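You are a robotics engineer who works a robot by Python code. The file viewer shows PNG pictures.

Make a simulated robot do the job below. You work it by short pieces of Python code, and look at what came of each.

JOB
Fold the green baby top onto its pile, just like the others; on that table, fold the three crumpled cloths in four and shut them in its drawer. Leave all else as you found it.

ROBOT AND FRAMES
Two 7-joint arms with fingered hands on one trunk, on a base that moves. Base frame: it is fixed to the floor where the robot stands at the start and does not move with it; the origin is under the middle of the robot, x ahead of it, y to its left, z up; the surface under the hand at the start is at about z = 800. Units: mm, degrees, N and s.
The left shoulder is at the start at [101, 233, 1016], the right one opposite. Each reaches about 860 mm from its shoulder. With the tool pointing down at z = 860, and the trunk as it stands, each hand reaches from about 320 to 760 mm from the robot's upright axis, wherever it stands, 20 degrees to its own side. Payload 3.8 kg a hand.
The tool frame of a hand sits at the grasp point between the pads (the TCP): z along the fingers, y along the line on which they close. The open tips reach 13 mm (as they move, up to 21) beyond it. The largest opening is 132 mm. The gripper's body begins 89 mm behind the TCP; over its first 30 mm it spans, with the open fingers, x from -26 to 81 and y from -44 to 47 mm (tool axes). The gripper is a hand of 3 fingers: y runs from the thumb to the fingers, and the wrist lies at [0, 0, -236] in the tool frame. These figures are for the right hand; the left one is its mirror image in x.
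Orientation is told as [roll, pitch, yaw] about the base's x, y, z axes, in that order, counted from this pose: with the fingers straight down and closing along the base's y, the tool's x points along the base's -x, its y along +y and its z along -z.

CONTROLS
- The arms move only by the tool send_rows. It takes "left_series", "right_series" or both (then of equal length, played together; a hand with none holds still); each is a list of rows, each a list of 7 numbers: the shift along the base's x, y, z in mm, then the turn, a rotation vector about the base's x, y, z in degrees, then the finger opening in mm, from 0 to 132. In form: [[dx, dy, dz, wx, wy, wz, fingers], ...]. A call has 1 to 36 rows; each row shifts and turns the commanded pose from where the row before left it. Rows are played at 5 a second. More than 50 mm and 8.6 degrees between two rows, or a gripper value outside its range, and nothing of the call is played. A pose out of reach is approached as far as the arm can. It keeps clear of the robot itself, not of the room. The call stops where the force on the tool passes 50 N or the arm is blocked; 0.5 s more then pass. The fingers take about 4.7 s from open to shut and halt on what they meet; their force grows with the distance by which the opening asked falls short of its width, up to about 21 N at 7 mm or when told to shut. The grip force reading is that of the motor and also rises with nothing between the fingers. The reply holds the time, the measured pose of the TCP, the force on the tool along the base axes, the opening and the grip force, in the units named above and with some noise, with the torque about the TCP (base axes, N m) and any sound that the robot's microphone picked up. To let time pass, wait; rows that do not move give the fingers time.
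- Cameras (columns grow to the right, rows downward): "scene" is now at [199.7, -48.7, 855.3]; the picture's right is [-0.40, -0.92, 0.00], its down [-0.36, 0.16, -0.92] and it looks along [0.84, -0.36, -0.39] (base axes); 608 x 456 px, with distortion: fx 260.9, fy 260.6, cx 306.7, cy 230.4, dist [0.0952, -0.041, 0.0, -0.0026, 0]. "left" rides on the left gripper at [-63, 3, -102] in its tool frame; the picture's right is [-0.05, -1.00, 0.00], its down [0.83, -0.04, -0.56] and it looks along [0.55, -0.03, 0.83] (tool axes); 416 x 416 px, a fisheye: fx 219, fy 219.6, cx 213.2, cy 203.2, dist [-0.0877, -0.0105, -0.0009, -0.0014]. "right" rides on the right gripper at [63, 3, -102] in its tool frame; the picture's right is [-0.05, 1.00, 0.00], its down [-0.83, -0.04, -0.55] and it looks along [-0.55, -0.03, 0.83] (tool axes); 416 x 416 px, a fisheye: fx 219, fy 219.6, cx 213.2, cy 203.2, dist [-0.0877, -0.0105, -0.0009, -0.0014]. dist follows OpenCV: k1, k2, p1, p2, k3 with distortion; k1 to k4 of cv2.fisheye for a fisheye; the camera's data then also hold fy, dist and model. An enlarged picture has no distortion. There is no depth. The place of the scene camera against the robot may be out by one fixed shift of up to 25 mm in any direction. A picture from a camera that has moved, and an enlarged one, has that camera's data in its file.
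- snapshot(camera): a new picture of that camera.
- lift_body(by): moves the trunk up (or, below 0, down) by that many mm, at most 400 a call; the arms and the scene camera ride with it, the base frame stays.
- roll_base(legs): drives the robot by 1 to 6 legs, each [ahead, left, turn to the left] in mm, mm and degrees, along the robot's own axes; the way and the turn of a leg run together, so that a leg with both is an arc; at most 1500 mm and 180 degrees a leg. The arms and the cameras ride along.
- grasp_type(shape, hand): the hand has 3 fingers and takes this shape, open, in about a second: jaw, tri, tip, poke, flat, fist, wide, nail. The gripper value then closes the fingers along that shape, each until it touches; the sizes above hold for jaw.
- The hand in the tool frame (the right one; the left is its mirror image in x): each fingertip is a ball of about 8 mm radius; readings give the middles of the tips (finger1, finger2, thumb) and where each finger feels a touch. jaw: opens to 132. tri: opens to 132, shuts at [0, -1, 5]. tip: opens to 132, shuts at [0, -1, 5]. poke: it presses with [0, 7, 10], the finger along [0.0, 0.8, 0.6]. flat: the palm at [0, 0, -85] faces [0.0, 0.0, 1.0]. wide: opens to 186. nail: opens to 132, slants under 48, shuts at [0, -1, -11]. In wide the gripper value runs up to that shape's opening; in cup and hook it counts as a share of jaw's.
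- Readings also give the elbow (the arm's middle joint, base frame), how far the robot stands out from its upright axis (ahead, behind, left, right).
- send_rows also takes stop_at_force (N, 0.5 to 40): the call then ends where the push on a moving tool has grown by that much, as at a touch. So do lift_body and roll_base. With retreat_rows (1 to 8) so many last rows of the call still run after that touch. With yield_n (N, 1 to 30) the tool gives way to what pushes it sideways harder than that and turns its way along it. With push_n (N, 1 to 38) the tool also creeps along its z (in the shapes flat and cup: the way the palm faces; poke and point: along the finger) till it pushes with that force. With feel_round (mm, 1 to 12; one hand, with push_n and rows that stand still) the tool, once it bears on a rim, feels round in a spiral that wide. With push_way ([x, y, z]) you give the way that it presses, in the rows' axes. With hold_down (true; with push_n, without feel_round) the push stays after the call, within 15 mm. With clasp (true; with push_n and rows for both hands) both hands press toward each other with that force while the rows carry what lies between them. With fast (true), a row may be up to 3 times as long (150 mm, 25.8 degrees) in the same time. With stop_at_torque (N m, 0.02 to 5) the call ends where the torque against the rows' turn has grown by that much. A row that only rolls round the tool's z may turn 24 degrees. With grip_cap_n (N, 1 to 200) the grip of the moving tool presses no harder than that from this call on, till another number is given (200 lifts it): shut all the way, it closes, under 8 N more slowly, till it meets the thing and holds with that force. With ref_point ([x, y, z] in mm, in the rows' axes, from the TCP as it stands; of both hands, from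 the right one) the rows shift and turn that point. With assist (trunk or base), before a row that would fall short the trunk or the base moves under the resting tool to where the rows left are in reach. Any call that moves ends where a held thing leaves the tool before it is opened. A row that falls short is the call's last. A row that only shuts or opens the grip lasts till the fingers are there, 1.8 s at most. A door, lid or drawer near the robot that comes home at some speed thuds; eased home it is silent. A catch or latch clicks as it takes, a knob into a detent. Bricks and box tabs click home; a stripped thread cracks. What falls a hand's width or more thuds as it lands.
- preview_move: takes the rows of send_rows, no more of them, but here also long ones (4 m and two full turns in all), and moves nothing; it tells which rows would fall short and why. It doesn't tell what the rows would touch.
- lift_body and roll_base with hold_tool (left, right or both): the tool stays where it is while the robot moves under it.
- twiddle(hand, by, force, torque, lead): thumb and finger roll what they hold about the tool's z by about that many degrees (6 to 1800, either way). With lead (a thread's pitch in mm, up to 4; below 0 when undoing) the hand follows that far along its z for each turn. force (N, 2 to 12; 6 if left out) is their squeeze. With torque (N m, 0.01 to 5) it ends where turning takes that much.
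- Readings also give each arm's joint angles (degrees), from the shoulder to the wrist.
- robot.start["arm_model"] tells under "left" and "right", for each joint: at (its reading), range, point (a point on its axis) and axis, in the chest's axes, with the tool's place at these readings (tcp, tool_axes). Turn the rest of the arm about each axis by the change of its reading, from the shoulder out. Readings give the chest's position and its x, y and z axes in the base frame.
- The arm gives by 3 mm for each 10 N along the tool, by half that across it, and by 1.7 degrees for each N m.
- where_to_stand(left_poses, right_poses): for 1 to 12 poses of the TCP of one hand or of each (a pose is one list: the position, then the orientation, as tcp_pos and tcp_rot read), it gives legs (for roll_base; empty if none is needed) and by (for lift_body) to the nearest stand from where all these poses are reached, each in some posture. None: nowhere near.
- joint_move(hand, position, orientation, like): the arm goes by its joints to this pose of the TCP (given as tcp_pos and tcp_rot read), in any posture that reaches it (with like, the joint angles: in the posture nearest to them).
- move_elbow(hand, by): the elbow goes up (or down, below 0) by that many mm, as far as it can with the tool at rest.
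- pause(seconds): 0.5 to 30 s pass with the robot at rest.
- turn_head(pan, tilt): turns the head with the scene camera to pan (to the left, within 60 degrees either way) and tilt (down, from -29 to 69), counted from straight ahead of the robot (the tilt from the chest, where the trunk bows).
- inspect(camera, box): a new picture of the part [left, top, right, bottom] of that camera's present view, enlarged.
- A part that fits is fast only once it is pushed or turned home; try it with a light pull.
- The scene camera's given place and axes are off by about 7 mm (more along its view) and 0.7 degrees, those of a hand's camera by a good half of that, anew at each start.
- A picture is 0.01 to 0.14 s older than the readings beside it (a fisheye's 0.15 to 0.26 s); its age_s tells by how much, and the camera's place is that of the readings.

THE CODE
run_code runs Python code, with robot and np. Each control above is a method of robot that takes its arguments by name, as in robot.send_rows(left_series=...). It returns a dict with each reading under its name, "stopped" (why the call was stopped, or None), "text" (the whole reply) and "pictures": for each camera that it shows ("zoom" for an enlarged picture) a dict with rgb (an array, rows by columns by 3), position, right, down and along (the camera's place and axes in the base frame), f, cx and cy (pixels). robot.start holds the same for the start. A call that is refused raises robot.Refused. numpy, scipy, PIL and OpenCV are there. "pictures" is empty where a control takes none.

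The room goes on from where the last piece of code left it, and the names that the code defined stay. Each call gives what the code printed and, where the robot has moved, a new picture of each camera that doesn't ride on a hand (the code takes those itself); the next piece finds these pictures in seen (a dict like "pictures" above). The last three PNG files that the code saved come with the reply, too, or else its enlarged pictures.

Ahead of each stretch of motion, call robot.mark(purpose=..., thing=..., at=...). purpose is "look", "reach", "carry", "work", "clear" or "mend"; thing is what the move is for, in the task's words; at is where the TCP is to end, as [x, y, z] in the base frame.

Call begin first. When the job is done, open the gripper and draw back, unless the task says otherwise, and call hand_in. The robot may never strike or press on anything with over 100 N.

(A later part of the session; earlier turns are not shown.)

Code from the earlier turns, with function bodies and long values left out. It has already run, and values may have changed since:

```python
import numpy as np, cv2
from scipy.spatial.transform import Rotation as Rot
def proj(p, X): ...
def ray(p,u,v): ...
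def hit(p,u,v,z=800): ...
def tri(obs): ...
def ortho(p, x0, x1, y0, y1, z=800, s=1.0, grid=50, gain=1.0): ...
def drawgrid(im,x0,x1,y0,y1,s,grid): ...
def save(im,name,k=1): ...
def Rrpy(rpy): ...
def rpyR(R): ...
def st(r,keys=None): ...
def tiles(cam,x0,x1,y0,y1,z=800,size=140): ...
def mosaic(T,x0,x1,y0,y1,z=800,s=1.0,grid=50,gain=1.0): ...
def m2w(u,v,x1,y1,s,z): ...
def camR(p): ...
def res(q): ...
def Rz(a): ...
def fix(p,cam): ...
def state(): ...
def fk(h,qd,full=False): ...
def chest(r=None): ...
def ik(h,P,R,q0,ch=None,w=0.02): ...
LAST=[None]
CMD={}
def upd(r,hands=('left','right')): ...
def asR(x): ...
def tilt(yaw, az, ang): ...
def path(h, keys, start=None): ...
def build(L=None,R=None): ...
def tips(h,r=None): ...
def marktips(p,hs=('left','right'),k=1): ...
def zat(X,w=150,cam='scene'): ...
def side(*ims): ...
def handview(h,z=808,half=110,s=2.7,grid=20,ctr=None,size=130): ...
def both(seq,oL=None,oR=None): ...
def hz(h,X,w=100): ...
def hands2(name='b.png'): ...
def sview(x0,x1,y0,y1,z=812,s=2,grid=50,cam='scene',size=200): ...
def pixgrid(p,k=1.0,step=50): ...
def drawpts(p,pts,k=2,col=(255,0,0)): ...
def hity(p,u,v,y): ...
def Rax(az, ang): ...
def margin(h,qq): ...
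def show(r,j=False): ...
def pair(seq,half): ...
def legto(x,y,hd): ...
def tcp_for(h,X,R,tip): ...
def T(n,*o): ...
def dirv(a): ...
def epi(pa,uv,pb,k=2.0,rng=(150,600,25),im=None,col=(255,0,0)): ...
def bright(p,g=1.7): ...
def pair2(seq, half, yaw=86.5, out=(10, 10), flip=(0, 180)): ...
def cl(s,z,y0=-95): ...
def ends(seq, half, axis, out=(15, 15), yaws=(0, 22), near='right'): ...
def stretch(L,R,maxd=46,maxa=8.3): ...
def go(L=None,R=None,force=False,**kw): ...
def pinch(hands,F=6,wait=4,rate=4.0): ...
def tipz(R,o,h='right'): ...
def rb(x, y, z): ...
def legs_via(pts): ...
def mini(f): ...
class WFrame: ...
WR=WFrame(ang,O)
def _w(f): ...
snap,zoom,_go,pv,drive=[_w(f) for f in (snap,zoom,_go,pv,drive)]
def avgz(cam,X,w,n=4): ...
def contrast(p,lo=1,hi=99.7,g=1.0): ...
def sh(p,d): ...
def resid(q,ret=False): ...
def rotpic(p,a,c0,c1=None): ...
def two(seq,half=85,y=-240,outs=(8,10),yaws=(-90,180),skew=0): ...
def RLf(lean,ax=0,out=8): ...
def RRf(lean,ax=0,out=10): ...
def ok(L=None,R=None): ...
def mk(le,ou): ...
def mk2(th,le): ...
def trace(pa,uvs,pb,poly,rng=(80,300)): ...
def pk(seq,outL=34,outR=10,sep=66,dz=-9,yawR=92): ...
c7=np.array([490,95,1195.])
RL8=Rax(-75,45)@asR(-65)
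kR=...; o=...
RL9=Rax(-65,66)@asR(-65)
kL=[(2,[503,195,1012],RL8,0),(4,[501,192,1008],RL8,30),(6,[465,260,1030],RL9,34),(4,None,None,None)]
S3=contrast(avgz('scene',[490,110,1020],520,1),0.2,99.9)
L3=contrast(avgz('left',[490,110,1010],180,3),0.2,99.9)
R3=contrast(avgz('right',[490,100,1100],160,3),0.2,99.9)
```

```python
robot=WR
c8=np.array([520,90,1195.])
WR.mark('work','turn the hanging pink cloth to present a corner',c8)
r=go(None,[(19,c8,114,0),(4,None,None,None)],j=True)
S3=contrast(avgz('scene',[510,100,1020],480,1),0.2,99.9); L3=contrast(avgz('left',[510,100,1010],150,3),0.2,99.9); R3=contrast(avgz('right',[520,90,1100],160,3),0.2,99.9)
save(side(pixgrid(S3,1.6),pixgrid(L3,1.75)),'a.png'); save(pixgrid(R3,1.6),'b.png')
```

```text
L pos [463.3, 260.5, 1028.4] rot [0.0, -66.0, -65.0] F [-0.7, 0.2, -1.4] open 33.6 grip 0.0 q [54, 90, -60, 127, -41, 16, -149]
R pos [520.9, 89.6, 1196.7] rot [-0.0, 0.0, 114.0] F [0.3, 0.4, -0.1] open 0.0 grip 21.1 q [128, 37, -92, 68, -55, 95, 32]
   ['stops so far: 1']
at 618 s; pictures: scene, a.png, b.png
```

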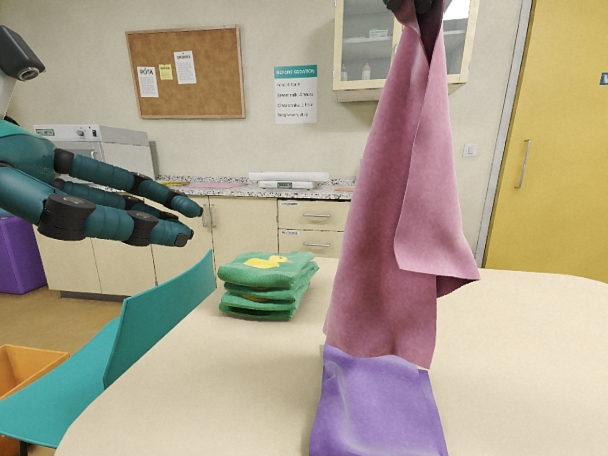

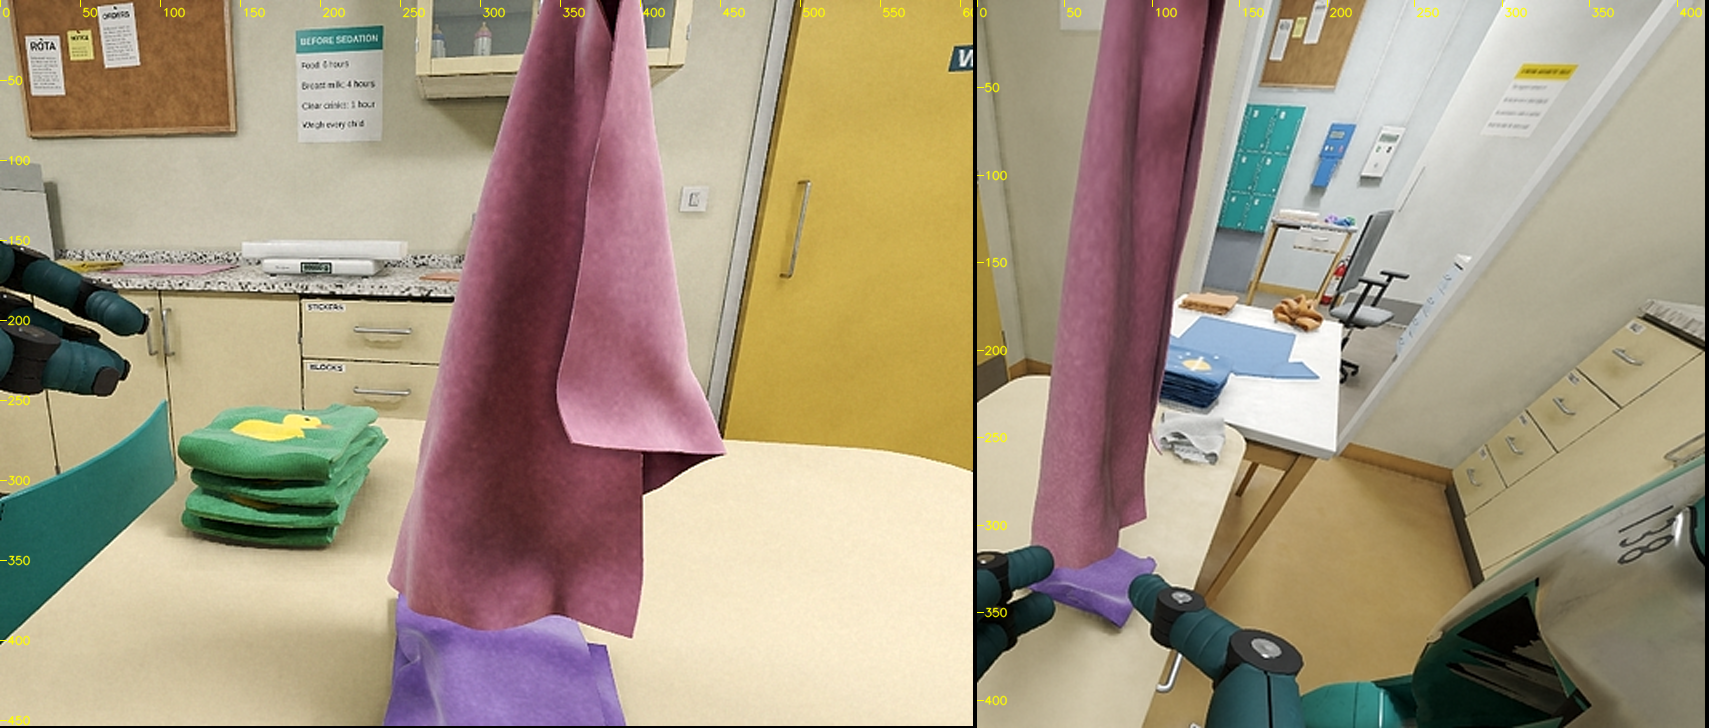

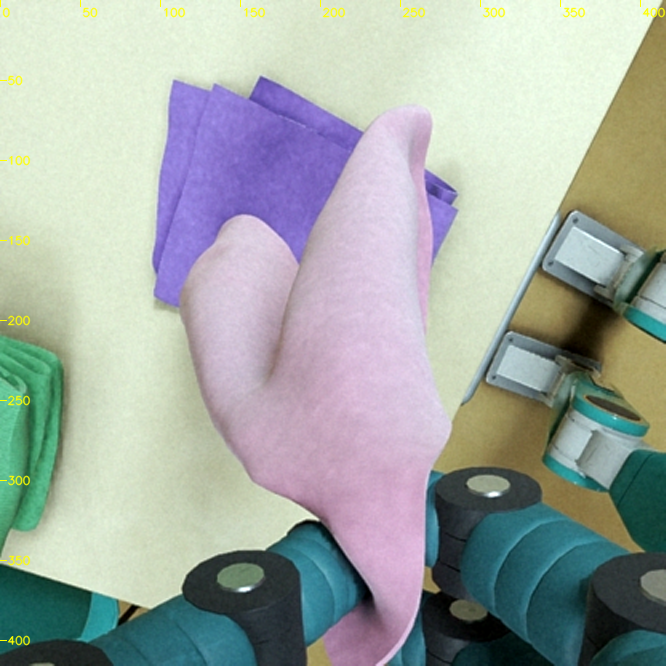

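```python
robot=WR
import inspect as _i
robot=WR
s=snap('scene'); l=snap('left'); r_=snap('right')
save(s['rgb'],'a.png',2); 
save(side(l['rgb'],r_['rgb']),'b.png',2)
```

```text
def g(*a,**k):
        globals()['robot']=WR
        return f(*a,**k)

at 618 s; pictures: a.png, b.png
```

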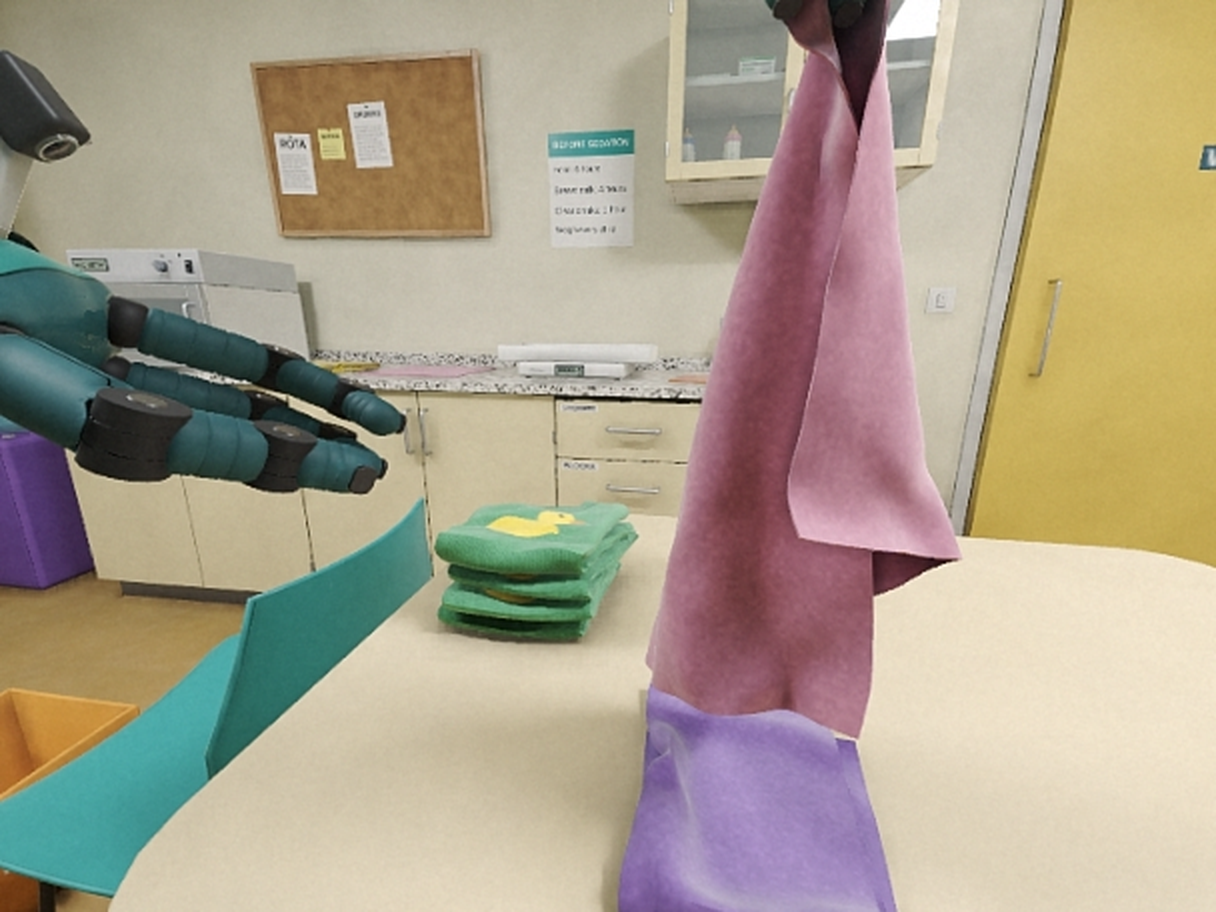

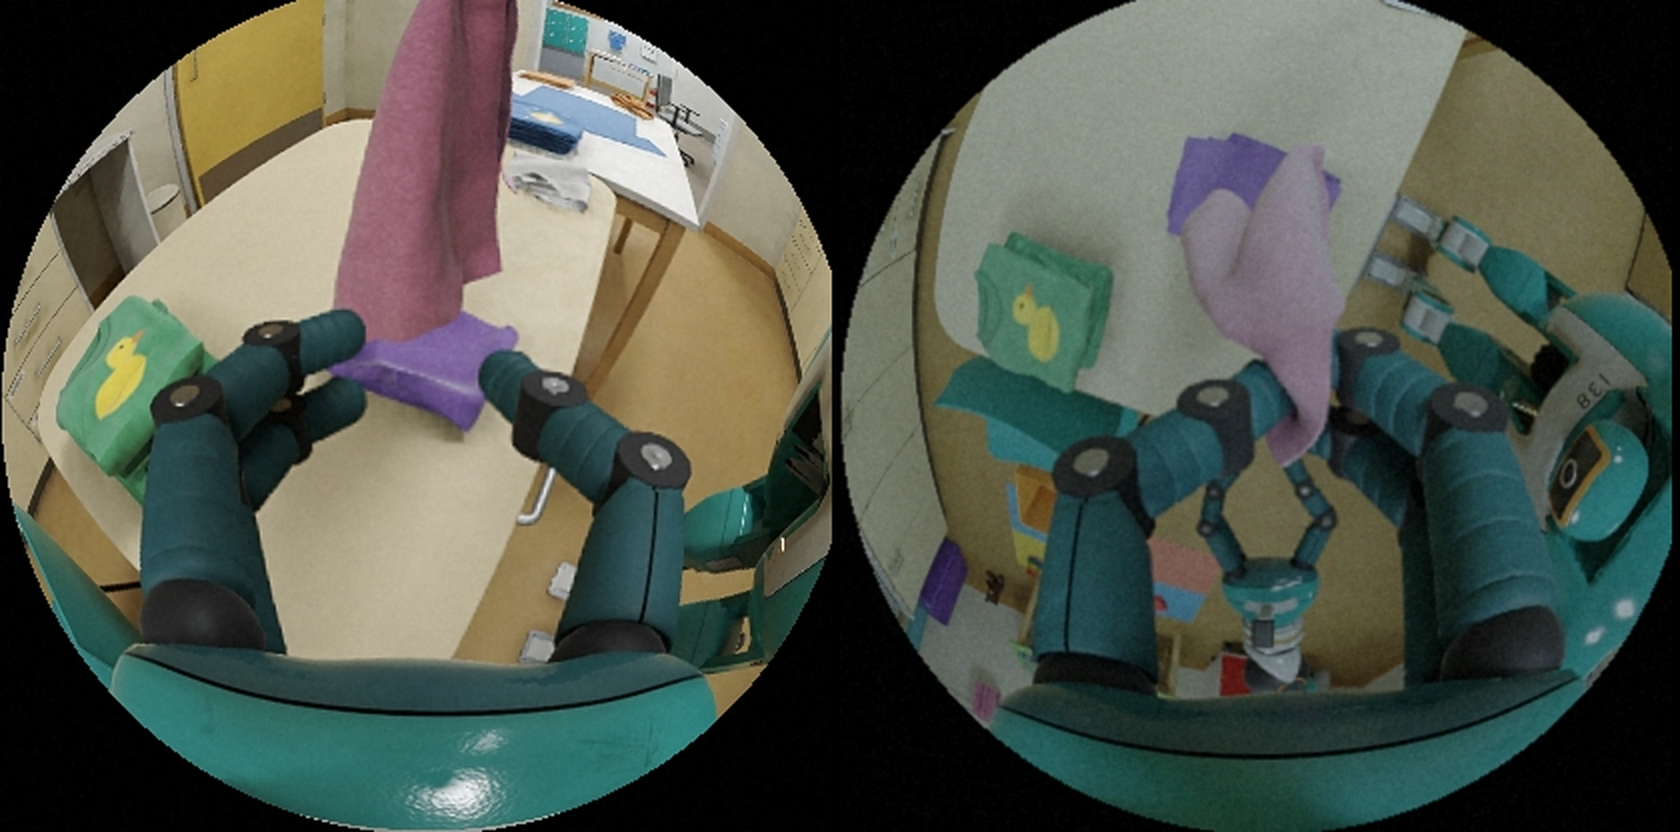

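```python
robot=WR
P3=T('P3',(s,400,269.5),(l,250,135.5))
S4=zat(P3+[0,0,40],150); L4=zat(P3+[0,0,30],110,'left')
print(S4['rgb'].shape,L4['rgb'].shape)
save(pixgrid(S4,1.5),'a.png'); save(pixgrid(L4,2),'b.png')
print(s['position'],l['position'])
```

```text
P3 [486.3  93.2 971.7] [28.1, 28.1]
(454, 608, 3) (416, 416, 3)
[ 278.90563781  117.59415195 1080.1       ] [ 437.49655531  324.76317271 1127.12877722]
at 618 s; pictures: a.png, b.png
```

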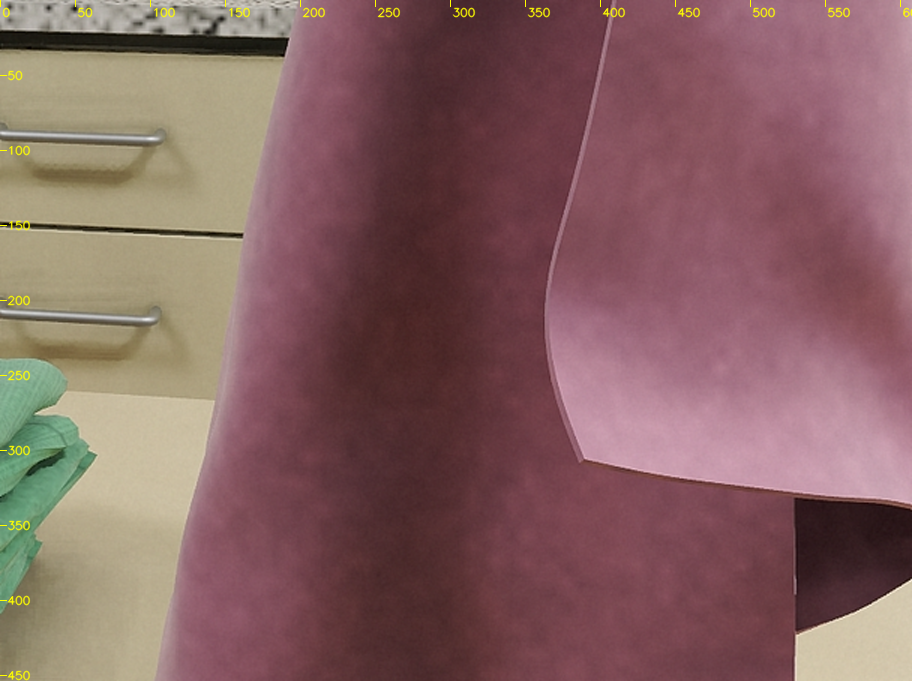

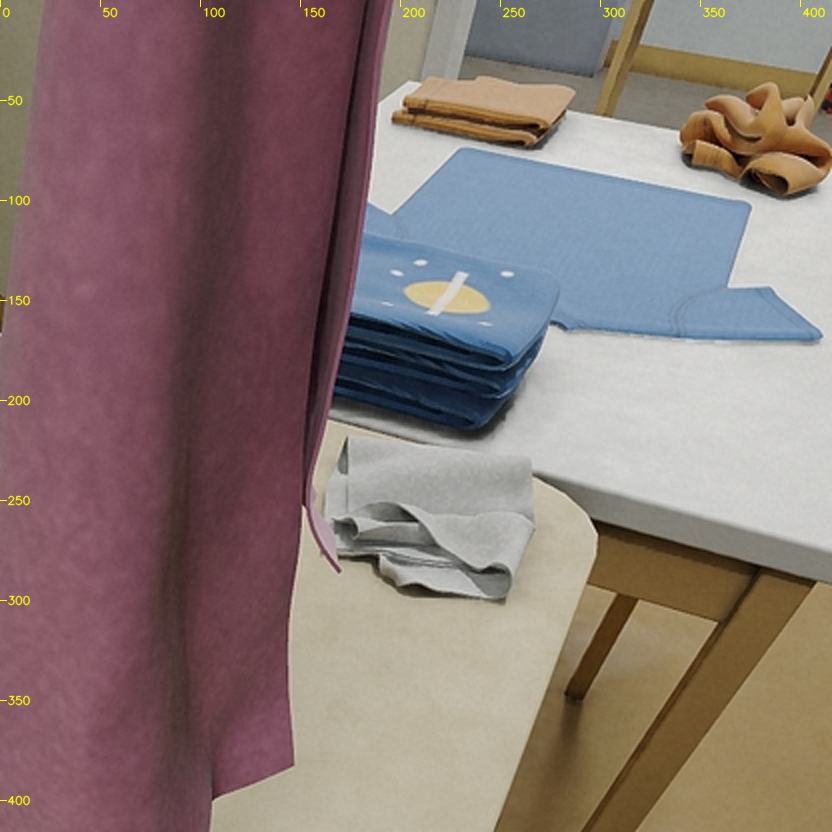

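```python
robot=WR
P3=T('P3',(S4,388,307),(L4,169,286))
hemL=[(169,286),(160,270),(153,253),(155,230),(162,190),(168,140),(175,80),(186,0)]
H=trace(S4,[(388,307),(375,275),(366,240),(364,205),(370,165),(385,110),(398,55),(406,15)],L4,hemL,(150,330)); print(H.round(0))
# main flute's right edge (long hem from P1) 
P2=T('P2',(s,431,369),(l,250,135.5))
S5=zat([490,70,990],220); save(pixgrid(S5,1.5),'a.png')
R5=zat([490,70,990],150,'right'); save(drawpts(R5,[P3,*H],2),'b.png')
```

```text
P3 [487.1  78.1 994. ] [2.1, 2.1]
[[ 491.   77.  995.]
 [ 494.   79. 1000.]
 [ 498.   81. 1006.]
 [ 500.   82. 1013.]
 [ 500.   81. 1022.]
 [ 501.   79. 1033.]
 [ 503.   77. 1044.]
 [ 504.   76. 1052.]]
P2 [494.8  43.8 898. ] [2.4, 2.4]
at 618 s; pictures: a.png, b.png
```

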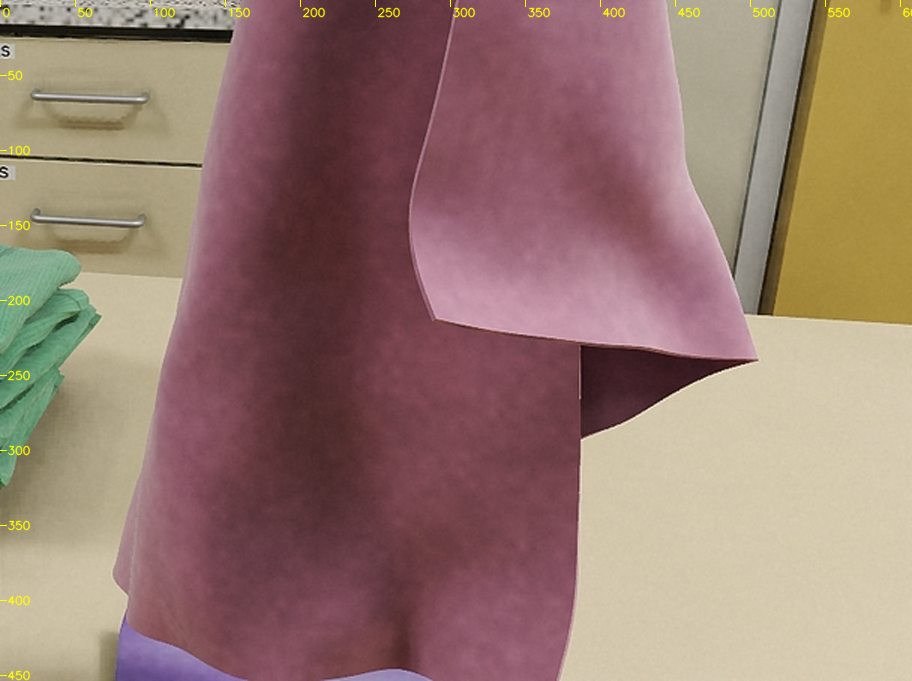

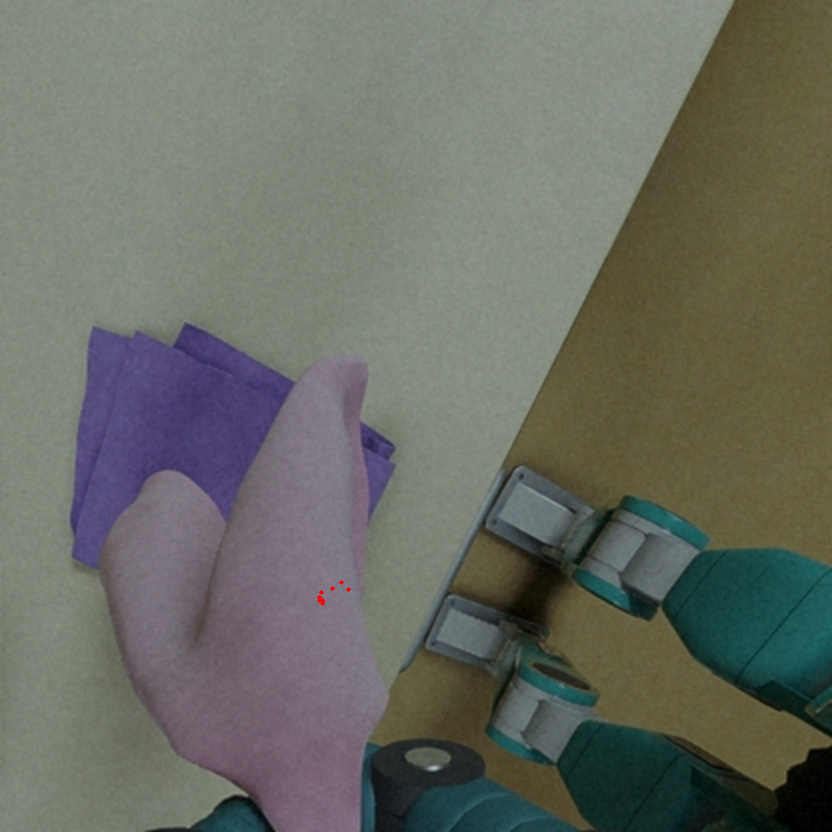

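```python
robot=WR
robot=WR
def pvl(KL,KR,verbose=False):
    ser={}
    for h,K in (('left',KL),('right',KR)):
        if K is None: continue
        P,R,o=CMD[h]; rows=[]
        for p,Rn,on in K:
            p=P if p is None else np.array(p,float); Rn=R if Rn is None else Rn; on=o if on is None else on
            rows.append([*(p-P),*np.degrees(Rot.from_matrix(Rn@R.T).as_rotvec()),float(on)]); P,R,o=p,Rn,on
        ser[h+'_series']=[[float(x) for x in r] for r in rows]
    t=WR.preview_move(**ser)['text']
    return t.split('\nleft fingertips')[0].split('\nright fingertips')[0]
def spr(x,y,z,lean,psi,half=100,out=14,d=(0,0,0)):
    d=np.array(d,float)
    return ((np.array([x,y+half,z])+d,Rax(0,lean)@Rax(-90,out)@asR(-90),0),(np.array([x,y-half,z])+d,Rax(0,lean)@Rax(90,out)@asR(psi),0))
RG=Rax(-68,68)@asR(-68)
for yb in (-135,-70):
  for psi in (-90,-70,-50):
    d=np.array([41.5-30,114.3-yb,0])
    KL=[([504,62,1012],RG,0),([480,130,1090],Rax(-80,45)@asR(-80),0)]; KR=[(None,None,0),([500,30,1185],asR(20),0)]
    for x,z,lean in [(470,1160,0),(358,1140,0),(358,985,0),(500,930,10),(660,940,25),(600,930,35),(500,835,42)]:
        a,b=spr(x,-135,z,lean,psi,d=d); KL.append(a); KR.append(b)
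    print(yb,psi,pvl(KL,KR)[:700]); print()
```

```text
-135 -90 right hand would fall short: row 3, 4, 5, 6, 7, 8, 9 (row 3: joint 3, 7 at its end (1 is at the shoulder); short by 10.0 mm and 31.0 degrees; another posture of the arm reaches the last pose; with assist the robot looks for a place from which the rows are in reach)

-135 -70 right hand would fall short: row 3, 4, 5, 6, 7, 8, 9 (row 3: joint 3, 7 at its end (1 is at the shoulder); short by 5.0 mm and 10.0 degrees; another posture of the arm reaches the last pose; with assist the robot looks for a place from which the rows are in reach)

-135 -50 right hand would fall short: row 4, 5, 6, 8, 9 (row 4: joint 3, 7 at its end (1 is at the shoulder); short by 11.0 mm and 1.0 degrees; another posture of the arm reaches the last pose; with assist the robot looks for a place from which the rows are in reach)

-70 -90 right hand would fall short: row 3, 4, 5, 6, 7, 8, 9 (row 3: joint 3, 7 at its end (1 is at the shoulder); short by 23.0 mm and 30.0 degrees; another posture of the arm reaches the last pose; with assist the robot looks for a place from which the rows are in reach)

-70 -70 right hand would fall short: row 3, 4, 5, 6, 7, 8, 9 (row 3: joint 3, 7 at its end (1 is at the shoulder); short by 9.0 mm and 9.0 degrees; another posture of the arm reaches the last pose; with assist the robot looks for a place from which the rows are in reach)

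-70 -50 right hand would fall short: row 4, 5, 6, 8, 9 (row 4: joint 3, 7 at its end (1 is at the shoulder); short by 38.0 mm and 0.0 degrees; another posture of the arm reaches the last pose; with assist the robot looks for a place from which the rows are in reach)
at 618 s; pictures: scene
```

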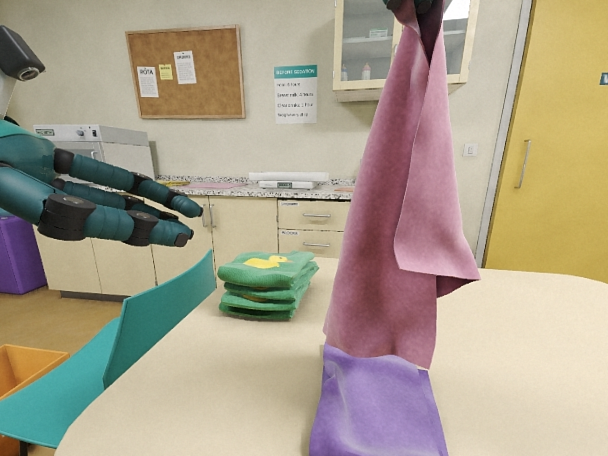

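```python
robot=WR
import re
def spr(x,y,z,lean,psi,half=100,out=(14,14),d=(0,0,0)):
    d=np.array(d,float)
    return ((np.array([x,y+half,z])+d,Rax(0,lean)@Rax(-90,out[0])@asR(-90),0),(np.array([x,y-half,z])+d,Rax(0,lean)@Rax(90,out[1])@asR(psi),0))
for xb,yb in ((30,-135),(0,-135),(30,-170)):
 for outR in (0,14,30,45):
  res=None
  for psi in (-90,-75,-60,-50,-40,-30,-20):
    d=np.array([41.5-xb,114.3-yb,0])
    KL=[([504,62,1012],RG,0),([480,130,1090],Rax(-80,45)@asR(-80),0)]; KR=[(None,None,0),([500,30,1185],asR(20),0)]
    for x,z,lean in [(470,1160,0),(358,1140,0),(358,985,0),(500,930,10),(650,940,25),(600,930,35),(500,835,42)]:
        a,b=spr(x,-135,z,lean,psi,out=(14,outR),d=d); KL.append(a); KR.append(b)
    t=pvl(KL,KR)
    if 'fall short' not in t: res=psi; break
    last=t
  print(xb,yb,outR,res,'|',last[:130])
```

```text
30 -135 0 None | right hand would fall short: row 8, 9 (row 8: joint 3, 7 at its end (1 is at the shoulder); short by 43.0 mm and 9.0 degrees; anot
30 -135 14 None | right hand would fall short: row 8, 9 (row 8: joint 3, 7 at its end (1 is at the shoulder); short by 29.0 mm and 6.0 degrees; anot
30 -135 30 -50 | right hand would fall short: row 4, 5 (row 4: joint 3, 7 at its end (1 is at the shoulder); short by 21.0 mm and 1.0 degrees; anot
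30 -135 45 -60 | right hand would fall short: row 4 (row 4: joint 3, 7 at its end (1 is at the shoulder); short by 29.0 mm and 0.0 degrees; another
0 -135 0 None | right hand would fall short: row 8, 9 (row 8: joint 3, 7 at its end (1 is at the shoulder); short by 32.0 mm and 7.0 degrees; anot
0 -135 14 None | right hand would fall short: row 8, 9 (row 8: joint 3, 7 at its end (1 is at the shoulder); short by 18.0 mm and 4.0 degrees; anot
0 -135 30 -60 | right hand would fall short: row 4, 5 (row 4: joint 3, 7 at its end (1 is at the shoulder); short by 106.0 mm and 2.0 degrees; ano
0 -135 45 -75 | right hand would fall short: row 3, 4, 5 (row 3: joint 3, 7 at its end (1 is at the shoulder); short by 1.0 mm and 4.0 degrees; an
30 -170 0 None | right hand would fall short: row 8, 9 (row 8: joint 3, 7 at its end (1 is at the shoulder); short by 42.0 mm and 8.0 degrees; anot
30 -170 14 None | right hand would fall short: row 8, 9 (row 8: joint 3, 7 at its end (1 is at the shoulder); short by 29.0 mm and 6.0 degrees; anot
30 -170 30 -60 | right hand would fall short: row 3, 4, 5 (row 3: joint 3, 7 at its end (1 is at the shoulder); short by 2.0 mm and 5.0 degrees; an
30 -170 45 -75 | right hand would fall short: row 3, 4, 5 (row 3: joint 3, 7 at its end (1 is at the shoulder); short by 2.0 mm and 6.0 degrees; an
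at 618 s; pictures: scene
```

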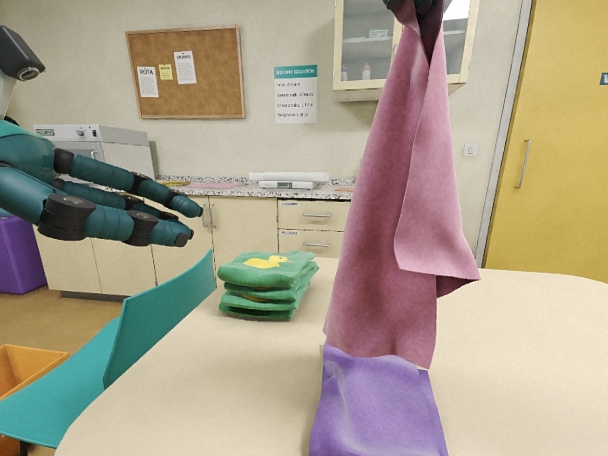

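```python
robot=WR
q0=np.array(LAST[0]['right_joint angles'])
print(ik('right',CMD['right'][0],CMD['right'][1],q0))
d=np.array([41.5-30,114.3+135,0])
for name,q,psi,outR in (('flip',np.array([128,37,-92,68,125,-95,56.]),-90,14),('noflip',np.array([128,37,-110,68,-55,95,160.]),-40,14)):
    print(name)
    for x,z,lean in [(470,1160,0),(358,1140,0),(358,985,0),(500,930,10),(650,940,25),(600,930,35),(500,835,42)]:
        a,b=spr(x,-135,z,lean,psi,out=(14,outR),d=d)
        res=ik('right',b[0],b[1],q); q=res[0]; print(x,z,lean,[np.round(v,1) for v in res])
```

```text
(array([128.49027145,  36.77576623, -92.19181854,  67.7435258 ,
       -55.08380077,  94.83033124,  31.69693975]), 2.5639615700691287e-05, array([ 332.74381258, -139.63104648, 1390.31362775]))
flip
470 1160 0 [array([120.9,  61.8, -89.1,  95.7, 126.8, -79.9,  56.7]), np.float64(0.0), array([ 299.2, -278.9, 1366.5])]
358 1140 0 [array([124.5,  71.9, -87.9, 122.1, 126.8, -72.3,  71.9]), np.float64(0.0), array([ 257.4, -320.2, 1375.8])]
358 985 0 [array([109.4,  66.6, -97.8, 130.7, 102.5, -55.3,  80.6]), np.float64(0.0), array([ 300.6, -315.9, 1315.2])]
500 930 10 [array([ 102. ,   56.9, -100.9,  107.4,   93.9,  -49.2,   68.4]), np.float64(0.0), array([ 338.4, -283.5, 1273.5])]
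650 940 25 [array([ 99.3,  47.3, -99.5,  82. ,  90.5, -42.7,  55.5]), np.float64(0.0), array([ 364.4, -241.2, 1248.3])]
600 930 35 [array([ 92.3,  54.7, -94.2, 104. ,  55.8, -45.5,  83.1]), np.float64(0.0), array([ 344.9, -286.7, 1226.5])]
500 835 42 [array([ 70.9,  53.9, -92.2, 121. ,  16.2, -59.1, 104.2]), np.float64(0.0), array([ 318.9, -314.3, 1124.9])]
noflip
470 1160 0 [array([ 145.6,   55.1, -126.7,   95.2,  -29.8,   64.8,  169. ]), np.float64(0.0), array([ 254.5, -227.9, 1450. ])]
358 1140 0 [array([ 166.1,   56.4, -142.9,  121. ,  -20.8,   49.7,  169. ]), np.float64(0.0), array([ 172.5, -225.9, 1500.1])]
358 985 0 [array([ 145.3,   47.1, -144. ,  126.7,  -30. ,   24.6,  169. ]), np.float64(12.3), array([ 271.9, -192.4, 1448.9])]
500 930 10 [array([ 131.5,   39.1, -144. ,  106.3,  -37.9,   17.8,  169. ]), np.float64(0.3), array([ 330.3, -165.4, 1389.1])]
650 940 25 [array([ 121.5,   34.6, -140.2,   81.3,  -40.4,   17.8,  162.9]), np.float64(0.0), array([ 360.7, -153.4, 1336.7])]
600 930 35 [array([ 124.2,   38.3, -144. ,   94.2,  -50.4,    4.4,  169. ]), np.float64(36.7), array([ 350.4, -171. , 1353.2])]
500 835 42 [array([ 112.6,   31.1, -144. ,  119.8,    2.6,  -50.2,  114.4]), np.float64(0.0), array([ 379.1, -150.5, 1283.8])]
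at 618 s; pictures: none, as the robot has not moved
```

```python
robot=WR
for xb in (0,-60):
 for L1 in (20,40,55):
  for outR in (14,30):
    d=np.array([41.5-xb,114.3+135,0])
    KL=[([504,62,1012],RG,0),([480,130,1090],Rax(-80,45)@asR(-80),0)]; KR=[(None,None,0),([500,30,1185],asR(30),0)]
    for x,z,lean,psi,o in [(470,1160,L1*0.4,-20,14),(358,1120,L1*0.8,-40,outR),(358,985,L1,-90,outR),(500,930,L1*.7,-90,14),(620,940,35,-90,14),(580,930,35,-90,14),(500,835,42,-90,14)]:
        a,b=spr(x,-135,z,lean,psi,out=(14,o),d=d); KL.append(a); KR.append(b)
    t=pvl(KL,KR)
    print(xb,L1,outR,'|',t[:150].replace('\n',' '))
```

```text
0 20 14 | right hand would fall short: row 4, 5, 6, 7, 8, 9 (row 4: joint 1, 3, 7 at its end (1 is at the shoulder); short by 16.0 mm and 3.0 degrees; another p
0 20 30 | right hand would fall short: row 5, 6, 7, 8, 9 (row 5: joint 3, 7 at its end (1 is at the shoulder); short by 123.0 mm and 44.0 degrees; another postu
0 40 14 | left hand would fall short: row 5, 6 (row 5: joint 4 at its end (1 is at the shoulder); short by 131.0 mm and 8.0 degrees; another posture of the arm 
0 40 30 | left hand would fall short: row 5, 6 (row 5: joint 4 at its end (1 is at the shoulder); short by 131.0 mm and 8.0 degrees; another posture of the arm 
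0 55 14 | left hand would fall short: row 4, 5, 6 (row 4: joint 4 at its end (1 is at the shoulder); short by 26.0 mm and 5.0 degrees; another posture of the ar
0 55 30 | left hand would fall short: row 4, 5, 6 (row 4: joint 4 at its end (1 is at the shoulder); short by 26.0 mm and 5.0 degrees; another posture of the ar
-60 20 14 | right hand would fall short: row 5, 6, 7, 8, 9 (row 5: joint 3, 7 at its end (1 is at the shoulder); short by 128.0 mm and 47.0 degrees; another postu
-60 20 30 | right hand would fall short: row 5, 6, 7, 8 (row 5: joint 3, 7 at its end (1 is at the shoulder); short by 67.0 mm and 24.0 degrees; another posture o
-60 40 14 | right hand would fall short: row 4, 5, 6, 7, 8, 9 (row 4: joint 3, 7 at its end (1 is at the shoulder); short by 41.0 mm and 8.0 degrees; another post
-60 40 30 | right hand would fall short: row 4, 5, 6, 7, 8 (row 4: joint 3, 7 at its end (1 is at the shoulder); short by 16.0 mm and 3.0 degrees; another posture
-60 55 14 | left hand would fall short: row 5 (row 5: joint 4, 6 at its end (1 is at the shoulder); short by 90.0 mm and 8.0 degrees; another posture of the arm r
-60 55 30 | left hand would fall short: row 5 (row 5: joint 4, 6 at its end (1 is at the shoulder); short by 90.0 mm and 8.0 degrees; another posture of the arm r
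at 618 s; pictures: scene
```

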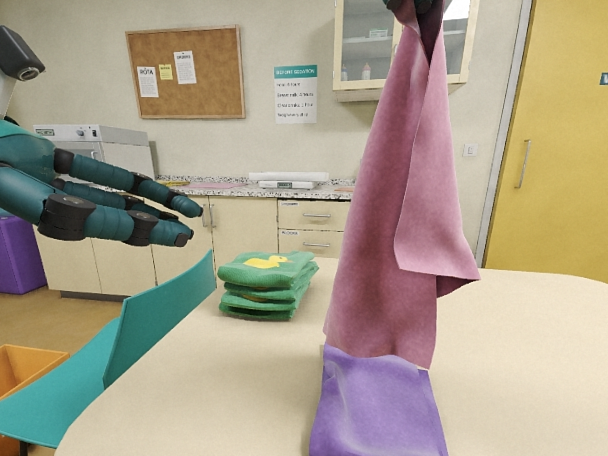

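```python
robot=WR
def spread_keys(az1,az2,tl,z=1160):
    KL=[([504,62,1012],RG,0),([490,125,1070],Rax(-72,55)@asR(-72),0),([480,165,1120],Rax(-80,40)@asR(-80),0),([475,185,z-5],Rax(-85,28)@asR(-85),0),([470,195,z],Rax(-90,20)@asR(-90),0),([470,205,z],Rax(-90,14)@asR(-90),0)]
    KR=[(None,None,0),([515,50,1185],Rax(az1,tl*.55)@asR(70),0),([500,25,z+10],Rax(az1,tl)@asR(10),0),([485,15,z],Rax(az2,tl)@asR(-60),0),([475,15,z],Rax(az2,tl*.55)@asR(-90),0),([470,15,z],Rax(90,14)@asR(-90),0)]
    return KL,KR
for tl in (55,70,85):
  for az1,az2 in ((40,40),(55,55),(70,70),(85,85),(40,80),(80,40),(90,20),(20,90)):
    KL,KR=spread_keys(az1,az2,tl)
    print(tl,az1,az2,'|',pvl(KL,KR)[:140].replace('\n',' '))
```

```text
55 40 40 | right hand would fall short: row 4, 5, 6 (row 4: joint 6, 7 at its end (1 is at the shoulder); short by 10.0 mm and 31.0 degrees; another po
55 55 55 | right hand would fall short: row 5, 6 (row 5: joint 3, 7 at its end (1 is at the shoulder); short by 10.0 mm and 33.0 degrees; another postu
55 70 70 | right hand would fall short: row 5, 6 (row 5: joint 3, 7 at its end (1 is at the shoulder); short by 7.0 mm and 19.0 degrees; another postur
55 85 85 | right hand would fall short: row 5, 6 (row 5: joint 3, 7 at its end (1 is at the shoulder); short by 5.0 mm and 16.0 degrees; another postur
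55 40 80 | right hand would fall short: row 4, 5, 6 (row 4: joint 6, 7 at its end (1 is at the shoulder); short by 12.0 mm and 50.0 degrees; another po
55 80 40 | every row is in reach
55 90 20 | right hand would fall short: row 4, 5, 6 (row 4: joint 3, 7 at its end (1 is at the shoulder); short by 10.0 mm and 30.0 degrees; another po
55 20 90 | right hand would fall short: row 4, 5, 6 (row 4: joint 6, 7 at its end (1 is at the shoulder); short by 14.0 mm and 69.0 degrees; another po
70 40 40 | right hand would fall short: row 4, 5, 6 (row 4: joint 6, 7 at its end (1 is at the shoulder); short by 2.0 mm and 3.0 degrees; another post
70 55 55 | right hand would fall short: row 5, 6 (row 5: joint 3, 7 at its end (1 is at the shoulder); short by 7.0 mm and 26.0 degrees; another postur
70 70 70 | right hand would fall short: row 5, 6 (row 5: joint 3, 7 at its end (1 is at the shoulder); short by 4.0 mm and 13.0 degrees; another postur
70 85 85 | right hand would fall short: row 5, 6 (row 5: joint 3, 7 at its end (1 is at the shoulder); short by 3.0 mm and 10.0 degrees; another postur
70 40 80 | right hand would fall short: row 4, 5, 6 (row 4: joint 6, 7 at its end (1 is at the shoulder); short by 9.0 mm and 43.0 degrees; another pos
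70 80 40 | every row is in reach
70 90 20 | right hand would fall short: row 4, 5 (row 4: joint 3, 4 at its end (1 is at the shoulder); short by 5.0 mm and 15.0 degrees; another postur
70 20 90 | right hand would fall short: row 4, 5, 6 (row 4: joint 6, 7 at its end (1 is at the shoulder); short by 12.0 mm and 66.0 degrees; another po
85 40 40 | right hand would fall short: row 5, 6 (row 5: joint 4, 7 at its end (1 is at the shoulder); short by 11.0 mm and 45.0 degrees; another postu
85 55 55 | every row is in reach
85 70 70 | right hand would fall short: row 5, 6 (row 5: joint 3, 7 at its end (1 is at the shoulder); short by 2.0 mm and 5.0 degrees; another posture
85 85 85 | right hand would fall short: row 5, 6 (row 5: joint 3, 7 at its end (1 is at the shoulder); short by 1.0 mm and 3.0 degrees; another posture
85 40 80 | right hand would fall short: row 4, 5, 6 (row 4: joint 6, 7 at its end (1 is at the shoulder); short by 6.0 mm and 31.0 degrees; another pos
85 80 40 | every row is in reach
85 90 20 | right hand would fall short: row 4, 5, 6 (row 4: joint 4 at its end (1 is at the shoulder); short by 6.0 mm and 19.0 degrees; another postur
85 20 90 | right hand would fall short: row 3, 4, 5, 6 (row 3: joint 4 at its end (1 is at the shoulder); short by 9.0 mm and 19.0 degrees; another pos
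at 618 s; pictures: scene
```

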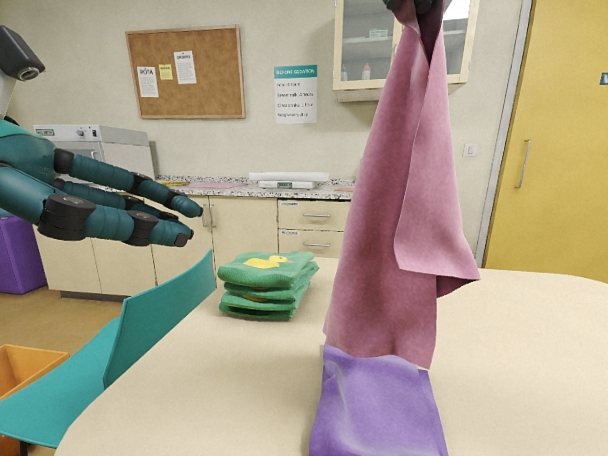

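```python
robot=WR
for xb in (30,0):
    KL,KR=spread_keys(80,42,70); d=np.array([41.5-xb,114.3+135,0])
    for x,z,lean in [(358,1140,0),(358,985,0),(500,930,10),(650,940,25),(600,930,35),(500,835,42)]:
        a,b=spr(x,-135,z,lean,-90,d=d); KL.append(a); KR.append(b)
    print(xb,pvl(KL,KR)[:200])
RG=Rax(-68,70)@asR(-68)
tgt=np.array([502,62,1013.]); pre=tgt-RG[:,2]*62
print(pre,tipz(RG,32,'left'))
WR.mark('reach','pink cloth',list(tgt))
r=go([(7,pre,RG,32)],None)
show(r,True)
L5=zat(P3+[8,0,20],130,'left'); S5=zat(P3+[8,20,25],180)
save(drawpts(L5,[P3,*H,tgt],2),'a.png'); save(drawpts(S5,[P3,*H,tgt],1.5),'b.png')
```

```text
30 every row is in reach
0 every row is in reach
[ 480.17506681  116.01860523 1034.20524889] [[ 25.5   0.8   9.6]
 [ 22.5   8.4 -13. ]
 [-21.8 -12.9  -1.4]]
L pos [480.5, 114.9, 1033.5] rot [-0.0, -70.0, -68.0] F [-0.7, -0.3, -1.5] open 31.2 grip 0.1 
R pos [521.0, 89.5, 1196.5] rot [-0.0, 0.0, 114.0] F [0.2, 0.3, -0.2] open 0.0 grip 20.8 
   ['stops so far: 1']
L pos [480.5, 114.9, 1033.5] rot [-0.0, -70.0, -68.0] F [-0.7, -0.3, -1.5] open 31.2 grip 0.1 q [93, 68, -101, 124, -51, -9, -131]
R pos [521.0, 89.5, 1196.5] rot [-0.0, 0.0, 114.0] F [0.2, 0.3, -0.2] open 0.0 grip 20.8 q [128, 37, -92, 68, -55, 95, 31]
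   ['stops so far: 1']
at 620 s; pictures: scene, a.png, b.png
```

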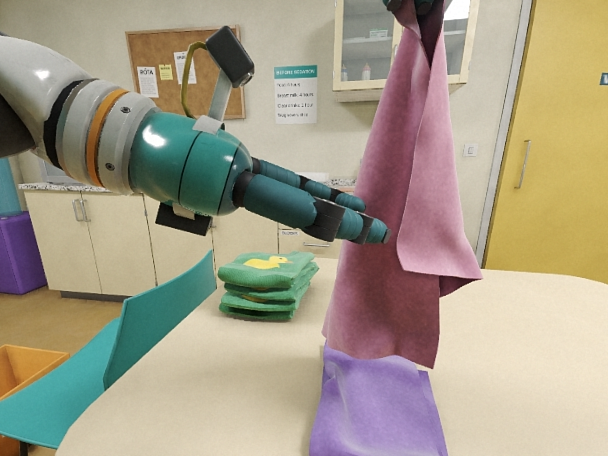

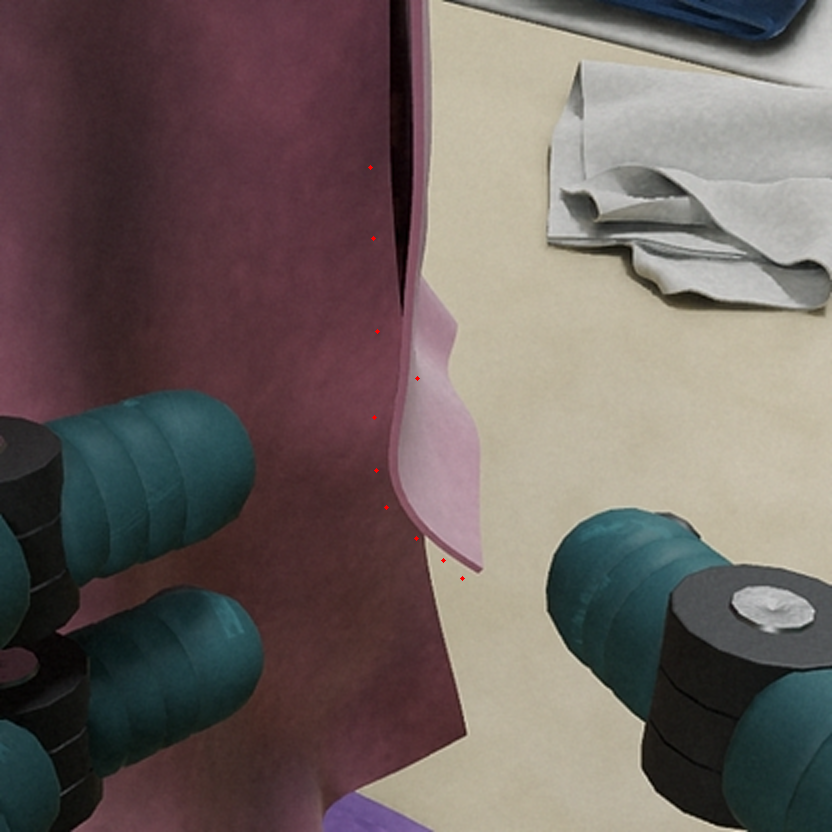

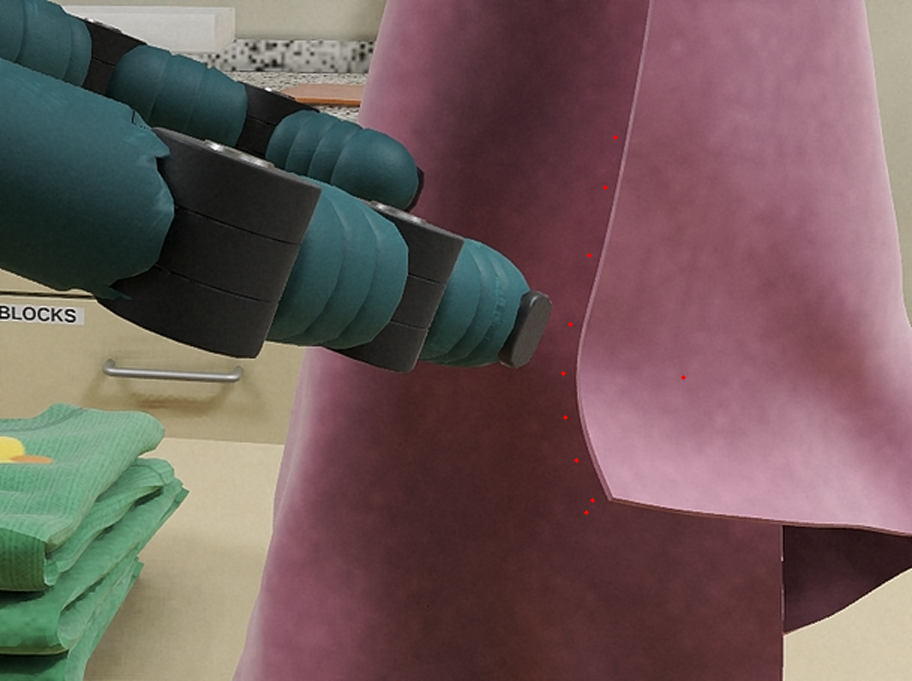

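```python
robot=WR
P3=T('P3',(S5,610/1.5,498/1.5),(L5,482/2,570/2))
H=trace(S5,[(610/1.5,498/1.5),(590/1.5,440/1.5),(579/1.5,380/1.5),(590/1.5,300/1.5),(610/1.5,220/1.5)],L5,np.array([(482,570),(430,535),(400,495),(392,460),(400,390),(412,280),(418,150),(415,0)])/2,(150,330)); print(H.round(0))
tgt=np.array([502,60,1014.])-7*RG[:,1]; print(tgt)
r=go([(3,pre-7*RG[:,1]+RG[:,2]*20,RG,32),(7,tgt,RG,32),(2,None,None,None)],None)
L5=zat(tgt,150,'left'); S5=zat(tgt,180)
save(L5['rgb'],'a.png',2); save(S5['rgb'],'b.png',1.5)
```

```text
P3 [484.7  76.2 996.8] [1.3, 1.3]
[[ 492.   74.  995.]
 [ 496.   77. 1003.]
 [ 498.   79. 1013.]
 [ 498.   79. 1027.]
 [ 498.   77. 1040.]]
[ 495.50971302   57.37775385 1014.        ]
L pos [496.2, 58.3, 1014.1] rot [-0.0, -70.0, -68.0] F [-1.1, 0.4, -1.2] open 32.9 grip 0.0 
R pos [521.2, 89.4, 1197.1] rot [-0.0, 0.0, 114.0] F [0.6, 0.5, 0.0] open 0.0 grip 21.4 
   ['stops so far: 1']
at 623 s; pictures: scene, a.png, b.png
```

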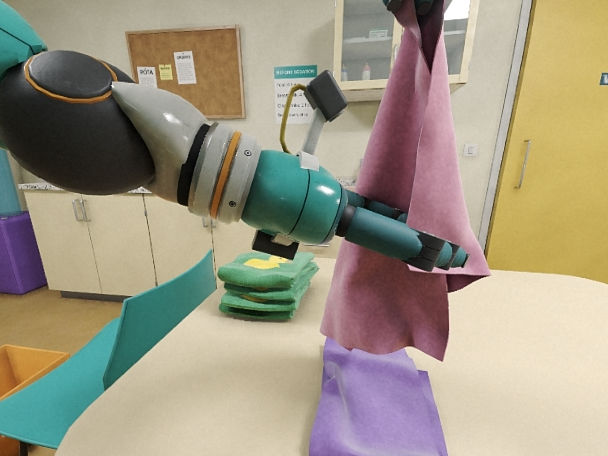

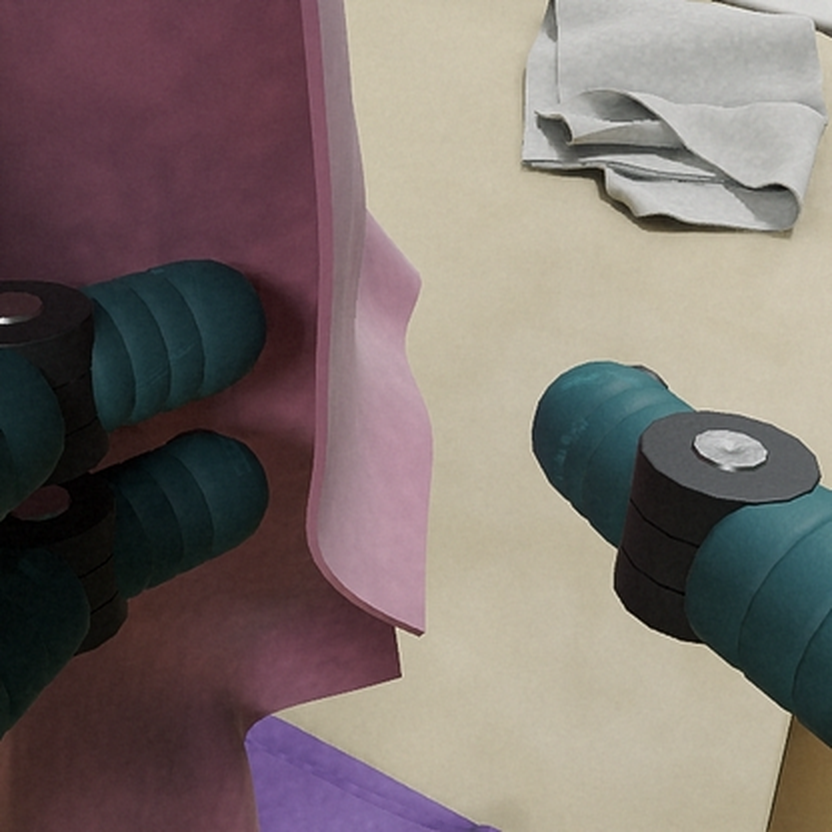

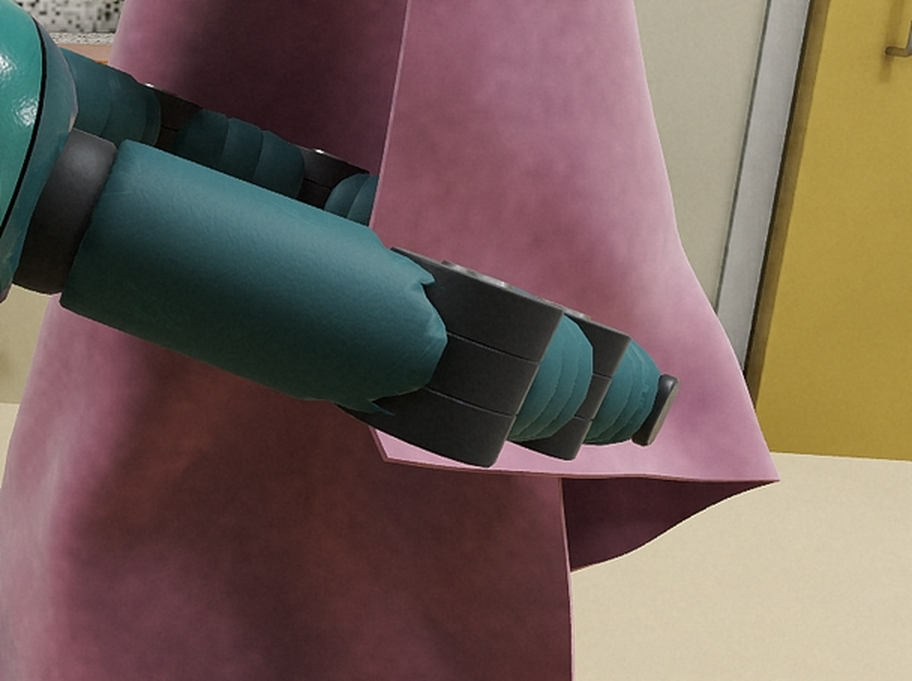

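```python
robot=WR
P3=T('P3',(S5,385/1.5,458/1.5),(L5,423/2,632/2))
WR.mark('work','pink cloth',list(tgt))
r=go([(6,tgt+5*RG[:,1]+[0,0,1],RG,0),(2,None,None,0)],None)
L5=zat(tgt,150,'left'); S5=zat(tgt,180)
save(L5['rgb'],'a.png',2); save(S5['rgb'],'b.png',1.5)
```

```text
P3 [488.2  70.4 996.3] [0.5, 0.5]
L pos [499.6, 59.2, 1015.2] rot [0.0, -70.0, -68.0] F [-0.8, -0.3, -1.0] open 0.0 grip 20.8 
R pos [521.3, 89.3, 1197.0] rot [-0.0, 0.0, 114.0] F [0.2, 0.4, -0.4] open 0.0 grip 21.0 
   ['stops so far: 1']
at 627 s; pictures: scene, a.png, b.png
```

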